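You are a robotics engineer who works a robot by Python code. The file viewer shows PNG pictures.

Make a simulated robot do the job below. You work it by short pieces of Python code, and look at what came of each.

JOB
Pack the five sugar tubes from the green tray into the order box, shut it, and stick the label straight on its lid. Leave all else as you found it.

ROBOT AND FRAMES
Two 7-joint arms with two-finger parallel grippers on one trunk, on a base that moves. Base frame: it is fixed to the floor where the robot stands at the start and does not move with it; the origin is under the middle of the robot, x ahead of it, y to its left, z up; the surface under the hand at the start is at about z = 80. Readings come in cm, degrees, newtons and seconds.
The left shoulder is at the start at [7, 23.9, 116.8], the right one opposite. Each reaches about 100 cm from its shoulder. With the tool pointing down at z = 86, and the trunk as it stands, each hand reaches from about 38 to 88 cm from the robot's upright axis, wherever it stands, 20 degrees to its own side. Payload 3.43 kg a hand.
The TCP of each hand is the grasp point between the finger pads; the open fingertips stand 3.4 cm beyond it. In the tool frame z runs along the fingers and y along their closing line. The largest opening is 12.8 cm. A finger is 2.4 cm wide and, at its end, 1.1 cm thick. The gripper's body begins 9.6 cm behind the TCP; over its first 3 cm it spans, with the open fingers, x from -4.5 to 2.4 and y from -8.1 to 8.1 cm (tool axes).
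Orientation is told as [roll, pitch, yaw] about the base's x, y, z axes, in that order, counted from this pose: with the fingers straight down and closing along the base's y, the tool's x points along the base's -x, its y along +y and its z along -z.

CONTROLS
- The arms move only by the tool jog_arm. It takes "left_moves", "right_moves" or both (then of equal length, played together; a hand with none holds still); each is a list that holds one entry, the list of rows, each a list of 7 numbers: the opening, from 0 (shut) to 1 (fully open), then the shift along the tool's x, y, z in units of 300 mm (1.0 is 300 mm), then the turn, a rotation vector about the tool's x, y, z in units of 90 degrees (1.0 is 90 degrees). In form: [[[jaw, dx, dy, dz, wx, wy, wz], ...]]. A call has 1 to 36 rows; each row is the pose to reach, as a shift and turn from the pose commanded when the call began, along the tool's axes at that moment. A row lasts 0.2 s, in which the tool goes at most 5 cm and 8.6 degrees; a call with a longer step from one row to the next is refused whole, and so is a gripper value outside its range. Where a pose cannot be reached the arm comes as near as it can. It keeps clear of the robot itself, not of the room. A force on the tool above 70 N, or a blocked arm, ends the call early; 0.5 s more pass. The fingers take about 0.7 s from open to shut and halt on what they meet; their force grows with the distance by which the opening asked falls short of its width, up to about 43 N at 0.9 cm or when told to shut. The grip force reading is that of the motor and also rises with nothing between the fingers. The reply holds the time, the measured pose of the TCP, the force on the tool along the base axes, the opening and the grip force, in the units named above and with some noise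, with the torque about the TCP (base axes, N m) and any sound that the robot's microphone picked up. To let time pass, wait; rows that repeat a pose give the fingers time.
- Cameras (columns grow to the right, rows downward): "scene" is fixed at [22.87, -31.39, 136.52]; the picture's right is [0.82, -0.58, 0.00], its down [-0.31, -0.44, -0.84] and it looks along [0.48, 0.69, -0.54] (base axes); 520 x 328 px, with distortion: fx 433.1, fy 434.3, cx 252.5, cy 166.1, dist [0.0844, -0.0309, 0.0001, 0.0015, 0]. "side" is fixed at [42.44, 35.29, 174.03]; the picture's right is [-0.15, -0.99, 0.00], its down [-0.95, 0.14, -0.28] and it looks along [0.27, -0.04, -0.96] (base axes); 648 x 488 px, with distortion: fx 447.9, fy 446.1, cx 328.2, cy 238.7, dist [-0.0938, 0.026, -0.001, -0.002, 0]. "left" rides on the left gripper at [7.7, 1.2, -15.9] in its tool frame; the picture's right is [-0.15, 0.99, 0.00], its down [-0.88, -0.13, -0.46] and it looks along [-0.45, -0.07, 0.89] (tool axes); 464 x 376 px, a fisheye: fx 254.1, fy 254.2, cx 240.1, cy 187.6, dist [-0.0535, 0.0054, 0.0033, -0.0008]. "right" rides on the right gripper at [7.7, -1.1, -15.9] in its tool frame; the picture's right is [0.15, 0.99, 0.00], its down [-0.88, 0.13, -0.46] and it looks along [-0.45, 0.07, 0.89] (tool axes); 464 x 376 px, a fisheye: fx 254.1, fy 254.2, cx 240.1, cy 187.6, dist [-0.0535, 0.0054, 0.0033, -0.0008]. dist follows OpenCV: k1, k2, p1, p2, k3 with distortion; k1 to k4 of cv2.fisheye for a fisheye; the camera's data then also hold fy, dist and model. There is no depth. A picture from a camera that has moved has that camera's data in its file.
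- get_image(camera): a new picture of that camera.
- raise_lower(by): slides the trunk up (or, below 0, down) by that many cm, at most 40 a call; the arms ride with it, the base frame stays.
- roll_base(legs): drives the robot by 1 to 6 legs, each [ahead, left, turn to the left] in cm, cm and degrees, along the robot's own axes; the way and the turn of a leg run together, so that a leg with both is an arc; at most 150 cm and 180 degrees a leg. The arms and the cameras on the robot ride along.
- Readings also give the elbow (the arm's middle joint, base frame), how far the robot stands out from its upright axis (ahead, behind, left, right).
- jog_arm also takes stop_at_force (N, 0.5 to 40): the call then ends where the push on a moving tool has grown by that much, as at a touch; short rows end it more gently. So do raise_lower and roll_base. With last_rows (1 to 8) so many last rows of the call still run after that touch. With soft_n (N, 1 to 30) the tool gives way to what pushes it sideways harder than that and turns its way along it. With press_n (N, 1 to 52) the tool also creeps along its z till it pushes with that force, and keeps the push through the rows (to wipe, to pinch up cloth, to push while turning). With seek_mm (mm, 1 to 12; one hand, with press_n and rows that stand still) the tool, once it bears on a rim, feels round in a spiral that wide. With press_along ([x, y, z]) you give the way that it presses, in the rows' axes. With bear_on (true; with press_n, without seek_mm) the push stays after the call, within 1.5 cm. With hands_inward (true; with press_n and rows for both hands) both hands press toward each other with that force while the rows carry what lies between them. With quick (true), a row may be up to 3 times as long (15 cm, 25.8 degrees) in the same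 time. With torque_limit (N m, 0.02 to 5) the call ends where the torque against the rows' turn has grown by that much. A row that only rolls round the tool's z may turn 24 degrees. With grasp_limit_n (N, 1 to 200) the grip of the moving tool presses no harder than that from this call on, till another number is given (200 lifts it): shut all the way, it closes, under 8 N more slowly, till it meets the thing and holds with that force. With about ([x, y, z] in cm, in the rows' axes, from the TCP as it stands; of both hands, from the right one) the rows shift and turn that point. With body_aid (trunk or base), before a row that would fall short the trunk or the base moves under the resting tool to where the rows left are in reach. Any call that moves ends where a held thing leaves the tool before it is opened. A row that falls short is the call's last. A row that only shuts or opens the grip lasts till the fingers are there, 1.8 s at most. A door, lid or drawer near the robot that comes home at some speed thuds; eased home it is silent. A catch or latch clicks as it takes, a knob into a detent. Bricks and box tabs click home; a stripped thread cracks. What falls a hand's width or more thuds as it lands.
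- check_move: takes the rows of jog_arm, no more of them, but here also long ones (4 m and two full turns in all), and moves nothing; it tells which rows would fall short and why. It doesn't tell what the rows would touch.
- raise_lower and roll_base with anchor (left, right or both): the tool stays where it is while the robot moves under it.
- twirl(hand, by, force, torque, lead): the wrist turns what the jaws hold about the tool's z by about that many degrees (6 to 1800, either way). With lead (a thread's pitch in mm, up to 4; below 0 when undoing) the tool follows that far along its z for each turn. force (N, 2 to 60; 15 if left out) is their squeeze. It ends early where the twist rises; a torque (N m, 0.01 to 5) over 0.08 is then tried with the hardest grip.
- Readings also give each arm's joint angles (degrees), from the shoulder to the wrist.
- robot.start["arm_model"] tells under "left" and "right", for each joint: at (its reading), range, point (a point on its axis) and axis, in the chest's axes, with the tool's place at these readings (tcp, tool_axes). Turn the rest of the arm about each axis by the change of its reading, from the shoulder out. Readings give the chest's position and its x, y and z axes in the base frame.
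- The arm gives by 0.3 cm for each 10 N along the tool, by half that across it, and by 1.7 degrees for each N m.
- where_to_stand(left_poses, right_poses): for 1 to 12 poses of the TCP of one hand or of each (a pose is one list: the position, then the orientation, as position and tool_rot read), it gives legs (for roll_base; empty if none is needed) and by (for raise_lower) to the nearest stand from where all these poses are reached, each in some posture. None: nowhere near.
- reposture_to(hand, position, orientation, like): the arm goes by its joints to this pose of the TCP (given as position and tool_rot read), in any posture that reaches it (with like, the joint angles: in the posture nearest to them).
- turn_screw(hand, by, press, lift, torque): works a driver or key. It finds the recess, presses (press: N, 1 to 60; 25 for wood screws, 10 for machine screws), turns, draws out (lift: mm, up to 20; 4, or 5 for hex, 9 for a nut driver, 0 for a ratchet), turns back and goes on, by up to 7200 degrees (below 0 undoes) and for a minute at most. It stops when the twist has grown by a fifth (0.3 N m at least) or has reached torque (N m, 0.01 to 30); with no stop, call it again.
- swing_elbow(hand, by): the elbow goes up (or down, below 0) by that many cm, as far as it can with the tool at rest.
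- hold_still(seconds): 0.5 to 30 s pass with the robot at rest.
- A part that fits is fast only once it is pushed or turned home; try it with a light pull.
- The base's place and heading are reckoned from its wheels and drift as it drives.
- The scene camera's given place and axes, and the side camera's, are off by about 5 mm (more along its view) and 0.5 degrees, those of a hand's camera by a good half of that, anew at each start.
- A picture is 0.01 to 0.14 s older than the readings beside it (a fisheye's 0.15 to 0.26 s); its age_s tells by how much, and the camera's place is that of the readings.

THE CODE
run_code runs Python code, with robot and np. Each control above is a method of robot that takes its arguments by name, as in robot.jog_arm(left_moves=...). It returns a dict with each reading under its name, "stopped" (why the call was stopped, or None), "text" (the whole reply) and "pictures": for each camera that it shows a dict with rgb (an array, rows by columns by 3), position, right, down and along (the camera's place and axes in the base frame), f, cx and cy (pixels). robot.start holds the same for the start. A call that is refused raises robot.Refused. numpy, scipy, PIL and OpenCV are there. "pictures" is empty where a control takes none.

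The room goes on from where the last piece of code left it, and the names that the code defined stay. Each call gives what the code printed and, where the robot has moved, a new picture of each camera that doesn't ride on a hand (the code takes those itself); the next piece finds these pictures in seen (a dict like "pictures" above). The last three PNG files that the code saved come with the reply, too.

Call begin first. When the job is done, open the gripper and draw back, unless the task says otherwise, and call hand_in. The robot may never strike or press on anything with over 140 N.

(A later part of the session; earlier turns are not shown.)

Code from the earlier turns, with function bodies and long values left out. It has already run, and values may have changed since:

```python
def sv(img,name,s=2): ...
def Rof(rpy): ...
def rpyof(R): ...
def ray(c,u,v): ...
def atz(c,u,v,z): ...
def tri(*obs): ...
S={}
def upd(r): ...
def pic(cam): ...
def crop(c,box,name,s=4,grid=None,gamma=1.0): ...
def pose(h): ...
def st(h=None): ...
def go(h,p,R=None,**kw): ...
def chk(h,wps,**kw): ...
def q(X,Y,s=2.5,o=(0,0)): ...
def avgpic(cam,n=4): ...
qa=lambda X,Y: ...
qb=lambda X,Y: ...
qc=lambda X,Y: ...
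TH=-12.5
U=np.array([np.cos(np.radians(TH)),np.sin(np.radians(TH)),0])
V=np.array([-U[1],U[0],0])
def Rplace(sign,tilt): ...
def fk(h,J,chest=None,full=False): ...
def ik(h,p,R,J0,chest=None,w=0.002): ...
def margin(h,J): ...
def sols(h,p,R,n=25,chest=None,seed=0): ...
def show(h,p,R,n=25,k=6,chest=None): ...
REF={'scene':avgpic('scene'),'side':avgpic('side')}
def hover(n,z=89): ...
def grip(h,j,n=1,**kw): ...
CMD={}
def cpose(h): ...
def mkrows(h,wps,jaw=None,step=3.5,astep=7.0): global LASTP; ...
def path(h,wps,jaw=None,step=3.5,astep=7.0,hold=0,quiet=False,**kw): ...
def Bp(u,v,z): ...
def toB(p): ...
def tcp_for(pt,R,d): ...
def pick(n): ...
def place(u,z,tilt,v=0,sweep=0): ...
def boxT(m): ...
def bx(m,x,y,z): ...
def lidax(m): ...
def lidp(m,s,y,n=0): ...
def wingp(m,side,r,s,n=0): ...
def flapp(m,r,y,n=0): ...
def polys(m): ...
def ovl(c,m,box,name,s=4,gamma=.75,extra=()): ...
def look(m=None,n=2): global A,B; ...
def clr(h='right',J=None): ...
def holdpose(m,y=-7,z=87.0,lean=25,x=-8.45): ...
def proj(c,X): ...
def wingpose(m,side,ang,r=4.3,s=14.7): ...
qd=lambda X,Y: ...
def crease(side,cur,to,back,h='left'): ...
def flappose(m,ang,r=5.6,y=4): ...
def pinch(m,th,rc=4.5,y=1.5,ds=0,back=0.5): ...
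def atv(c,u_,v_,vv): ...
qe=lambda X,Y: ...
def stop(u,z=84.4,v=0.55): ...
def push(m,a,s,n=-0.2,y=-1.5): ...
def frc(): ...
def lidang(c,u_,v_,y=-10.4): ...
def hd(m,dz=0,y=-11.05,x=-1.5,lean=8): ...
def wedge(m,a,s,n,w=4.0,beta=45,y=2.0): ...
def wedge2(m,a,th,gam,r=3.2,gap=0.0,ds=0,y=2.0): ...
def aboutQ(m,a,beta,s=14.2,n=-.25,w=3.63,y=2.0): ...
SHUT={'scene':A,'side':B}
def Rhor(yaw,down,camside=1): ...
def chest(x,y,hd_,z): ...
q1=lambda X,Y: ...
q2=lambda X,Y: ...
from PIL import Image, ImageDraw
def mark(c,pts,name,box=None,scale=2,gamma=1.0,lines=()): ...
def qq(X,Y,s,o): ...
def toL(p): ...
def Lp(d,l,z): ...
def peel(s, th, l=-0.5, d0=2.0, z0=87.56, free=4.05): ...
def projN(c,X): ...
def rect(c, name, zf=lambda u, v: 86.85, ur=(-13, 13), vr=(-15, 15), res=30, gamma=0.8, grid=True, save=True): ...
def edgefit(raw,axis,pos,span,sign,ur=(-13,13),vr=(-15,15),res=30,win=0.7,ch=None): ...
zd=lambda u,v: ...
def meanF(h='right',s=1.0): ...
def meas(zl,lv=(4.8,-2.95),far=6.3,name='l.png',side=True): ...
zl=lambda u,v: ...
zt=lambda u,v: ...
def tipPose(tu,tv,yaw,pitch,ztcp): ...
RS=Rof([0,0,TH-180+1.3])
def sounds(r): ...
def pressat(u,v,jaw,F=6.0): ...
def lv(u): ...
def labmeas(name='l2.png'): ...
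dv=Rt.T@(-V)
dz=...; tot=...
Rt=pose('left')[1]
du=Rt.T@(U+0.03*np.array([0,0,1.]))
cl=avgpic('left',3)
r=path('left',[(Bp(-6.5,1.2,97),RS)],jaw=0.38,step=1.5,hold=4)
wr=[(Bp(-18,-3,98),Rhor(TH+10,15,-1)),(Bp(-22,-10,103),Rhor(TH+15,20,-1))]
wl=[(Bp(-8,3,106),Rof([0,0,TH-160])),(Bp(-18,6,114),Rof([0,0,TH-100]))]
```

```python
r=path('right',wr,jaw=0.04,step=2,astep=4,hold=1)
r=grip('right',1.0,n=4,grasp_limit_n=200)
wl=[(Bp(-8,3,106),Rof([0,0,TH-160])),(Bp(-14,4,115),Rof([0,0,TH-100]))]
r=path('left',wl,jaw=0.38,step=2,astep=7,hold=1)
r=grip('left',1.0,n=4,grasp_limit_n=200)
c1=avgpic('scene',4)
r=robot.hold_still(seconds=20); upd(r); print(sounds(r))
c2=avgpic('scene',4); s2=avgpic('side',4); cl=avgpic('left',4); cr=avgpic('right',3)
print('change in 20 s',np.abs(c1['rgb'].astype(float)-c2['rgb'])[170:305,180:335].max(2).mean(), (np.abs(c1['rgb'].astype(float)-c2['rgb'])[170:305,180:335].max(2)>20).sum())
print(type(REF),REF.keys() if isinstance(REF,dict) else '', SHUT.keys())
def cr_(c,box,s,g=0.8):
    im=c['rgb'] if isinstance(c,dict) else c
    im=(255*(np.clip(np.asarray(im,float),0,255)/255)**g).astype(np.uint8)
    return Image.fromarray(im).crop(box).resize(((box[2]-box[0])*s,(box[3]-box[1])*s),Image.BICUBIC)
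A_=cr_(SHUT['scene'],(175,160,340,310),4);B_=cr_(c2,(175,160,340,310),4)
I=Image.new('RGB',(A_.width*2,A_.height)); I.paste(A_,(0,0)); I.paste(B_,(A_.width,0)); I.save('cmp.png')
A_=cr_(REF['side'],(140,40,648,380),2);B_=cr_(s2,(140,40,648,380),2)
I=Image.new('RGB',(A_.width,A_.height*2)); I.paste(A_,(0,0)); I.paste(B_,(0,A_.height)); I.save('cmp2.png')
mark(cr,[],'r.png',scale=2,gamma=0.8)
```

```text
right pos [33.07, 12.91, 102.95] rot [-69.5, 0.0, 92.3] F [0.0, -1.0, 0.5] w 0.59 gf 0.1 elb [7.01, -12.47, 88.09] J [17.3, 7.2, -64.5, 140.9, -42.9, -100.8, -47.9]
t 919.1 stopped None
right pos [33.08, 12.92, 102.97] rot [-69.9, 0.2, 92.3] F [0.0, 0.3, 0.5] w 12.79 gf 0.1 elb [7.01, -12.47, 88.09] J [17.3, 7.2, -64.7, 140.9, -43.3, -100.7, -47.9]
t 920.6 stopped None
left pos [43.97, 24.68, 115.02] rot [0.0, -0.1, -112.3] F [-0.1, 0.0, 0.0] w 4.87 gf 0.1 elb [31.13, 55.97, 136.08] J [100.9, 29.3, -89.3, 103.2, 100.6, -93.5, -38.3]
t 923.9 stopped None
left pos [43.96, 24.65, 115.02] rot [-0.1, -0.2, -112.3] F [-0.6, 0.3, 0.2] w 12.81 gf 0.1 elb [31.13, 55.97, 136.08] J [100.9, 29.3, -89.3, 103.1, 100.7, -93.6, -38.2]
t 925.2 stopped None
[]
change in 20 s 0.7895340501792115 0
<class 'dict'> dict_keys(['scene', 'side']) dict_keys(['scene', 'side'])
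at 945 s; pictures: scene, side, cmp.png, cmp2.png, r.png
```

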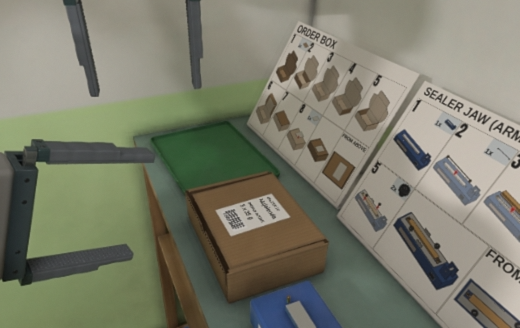

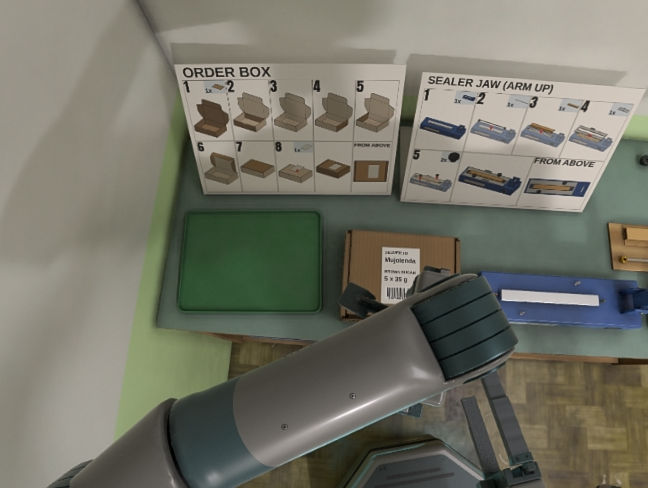

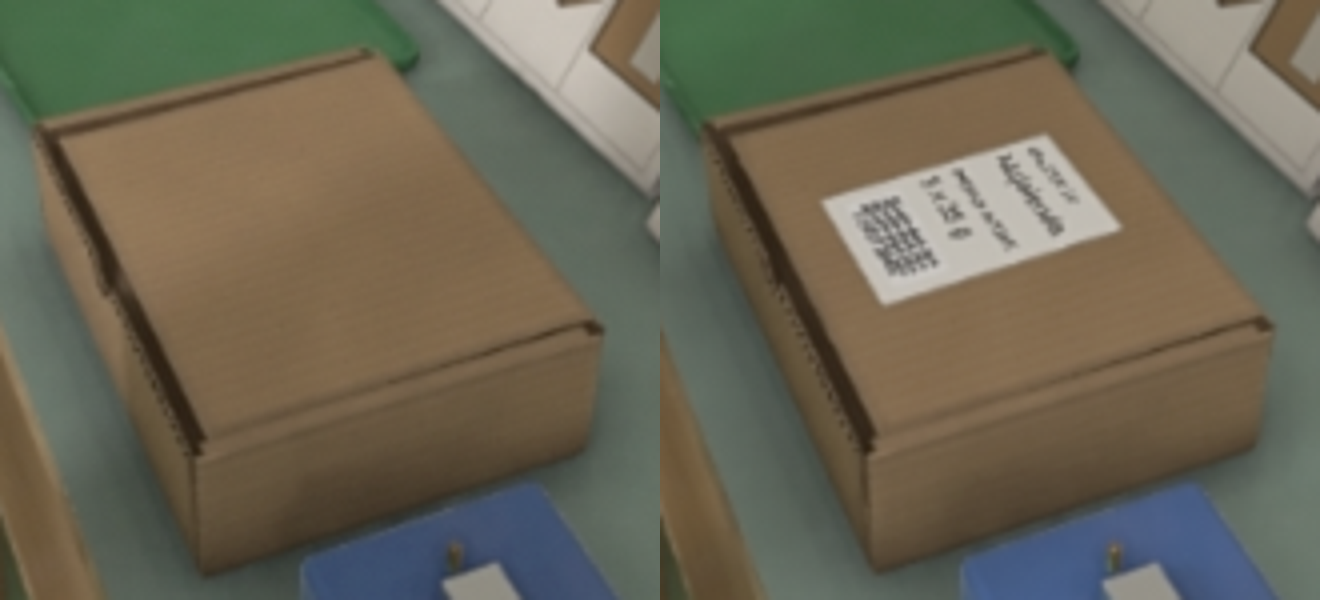

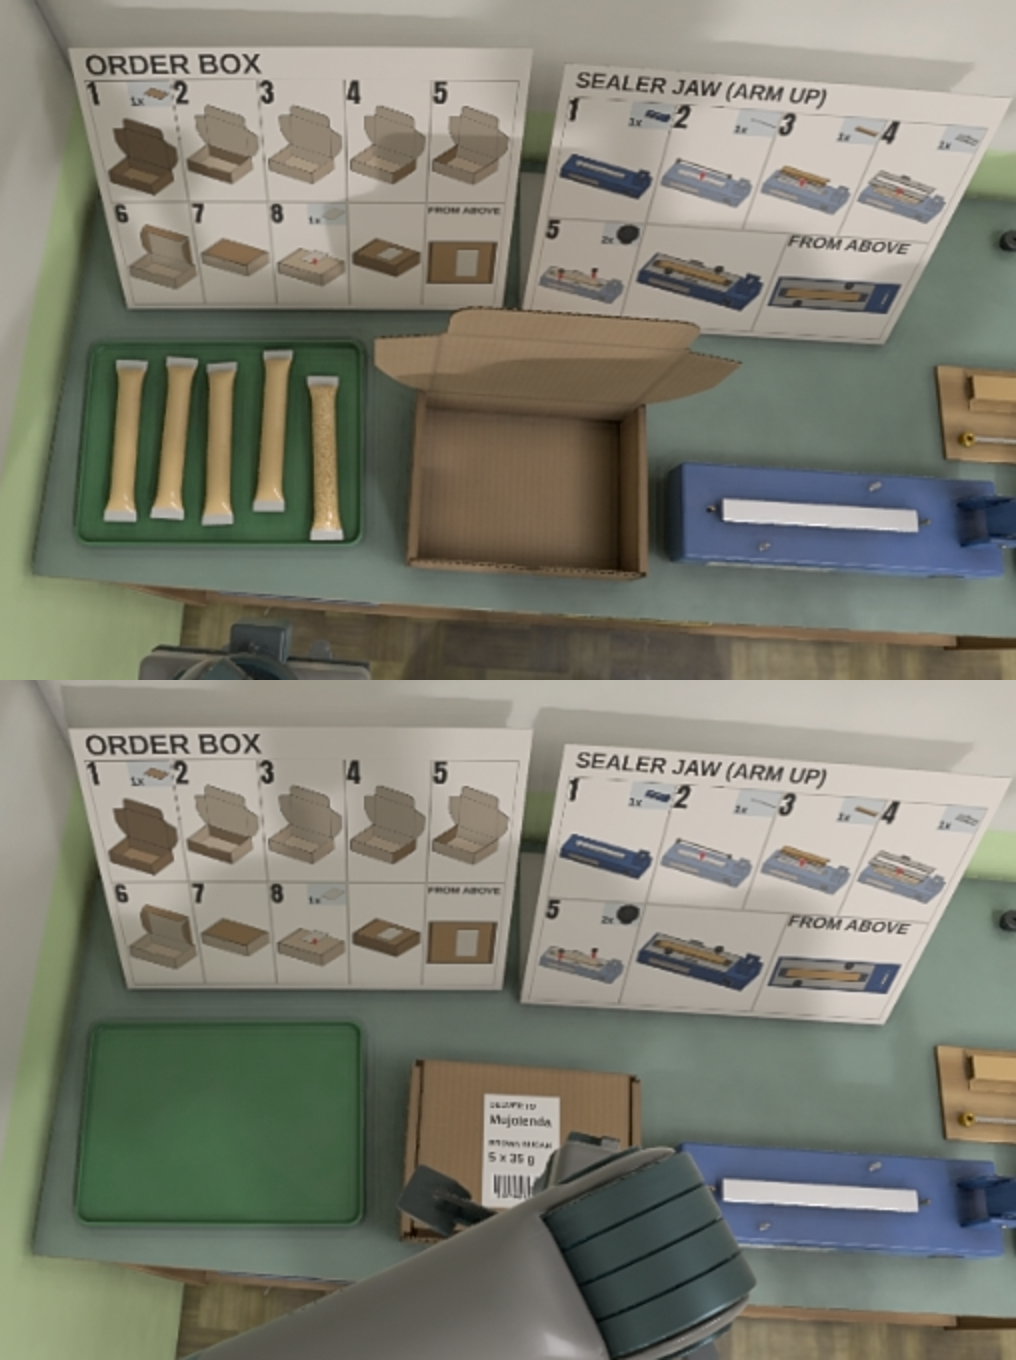

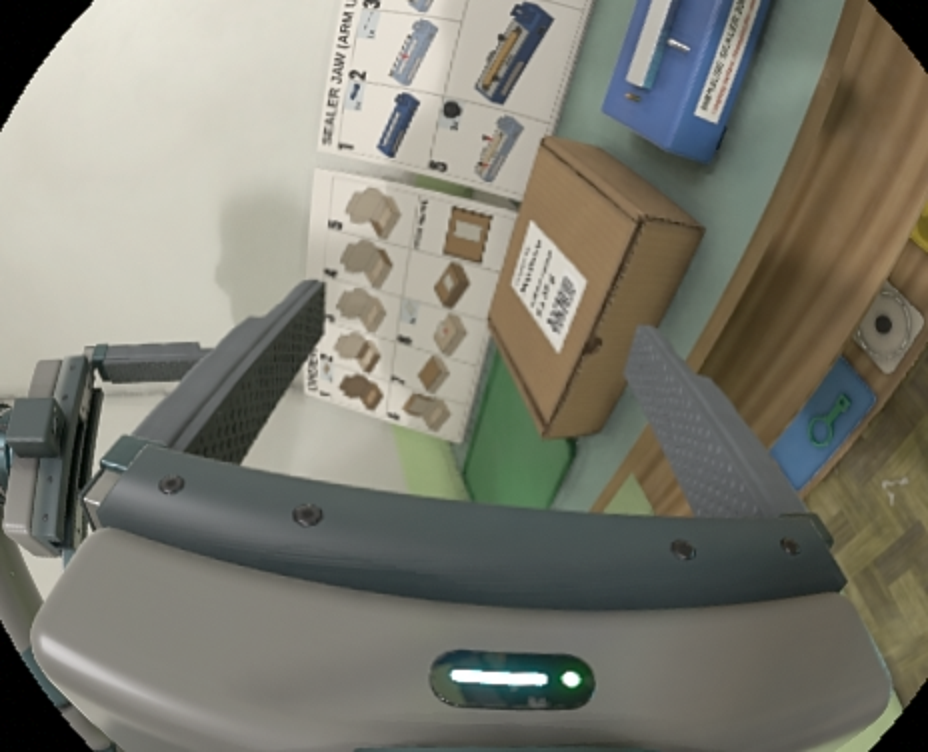

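```python
r=robot.roll_base(legs=[[-12,-4,0]]); upd(r); CMD.clear(); st()
s2=avgpic('side',4)
b=rect(s2,'s.png',zf=zd)
print('label',edgefit(b,'v',4.8,(-3.5,6),1),edgefit(b,'v',-2.9,(-3.5,6),-1),'lid',edgefit(b,'v',11.1,(-6,8),1,win=0.3),edgefit(b,'v',-9.9,(-6,8),-1,win=0.4))
```

```text
left pos [31.73, 20.73, 114.93] rot [-0.1, -0.3, -112.0] F [0.7, 0.2, -0.5] w 12.81 gf 0.0 elb [18.91, 52.04, 136.27] J [100.9, 29.3, -89.3, 103.1, 100.7, -93.6, -38.2]
right pos [20.99, 8.75, 103.0] rot [-69.9, 0.2, 92.4] F [-0.3, 0.6, 0.7] w 12.79 gf 0.0 elb [-5.26, -16.54, 87.96] J [16.9, 7.2, -64.4, 140.8, -43.4, -100.3, -48.1]
t 947.3 stopped None
label (4.68, 1.01, 0.018) (-2.97, 1.24, 0.002) lid (11.04, -0.38, 0.02) (-9.92, -0.04, 0.009)
at 947 s; pictures: scene, side, s.png
```

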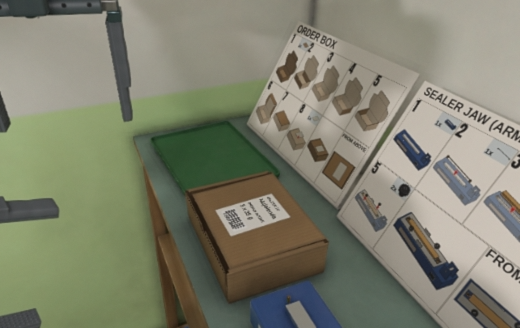

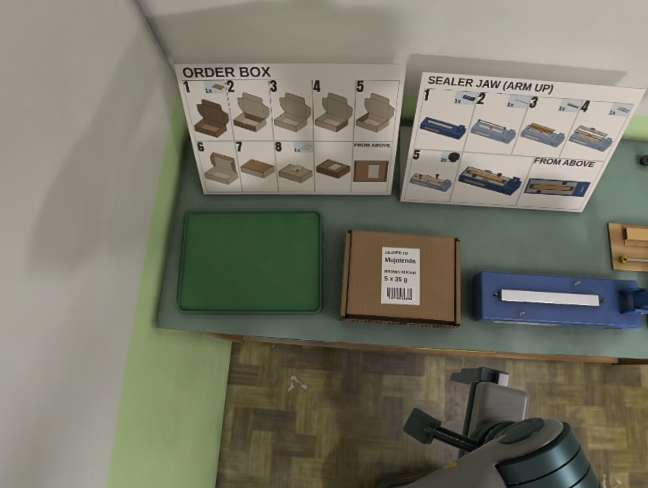

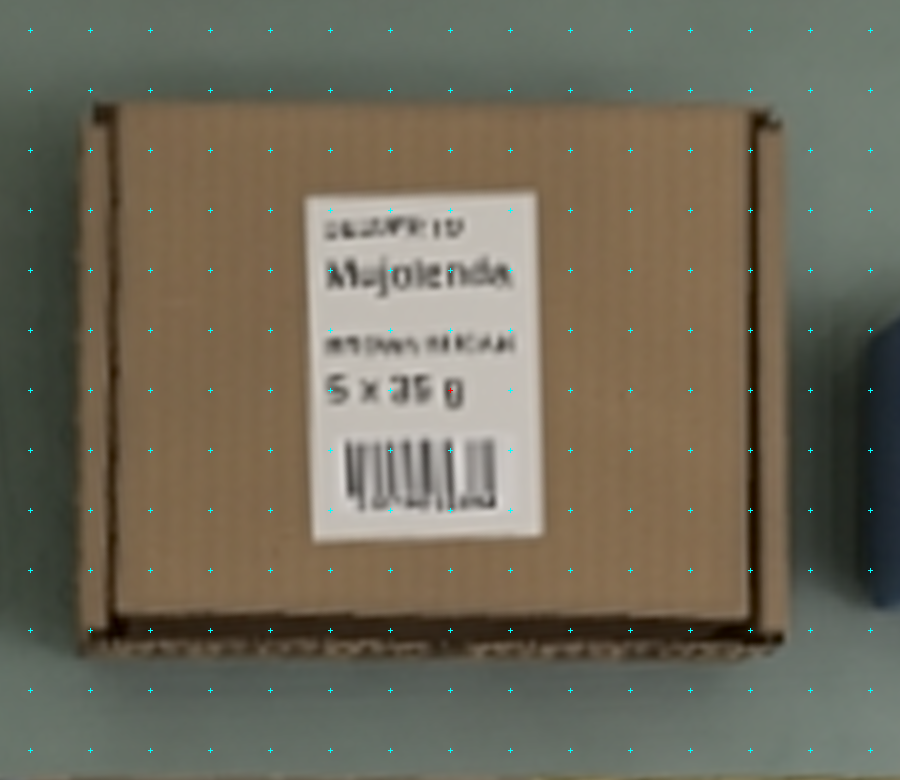

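Request:
hand_in()

```text
Handed in.
```

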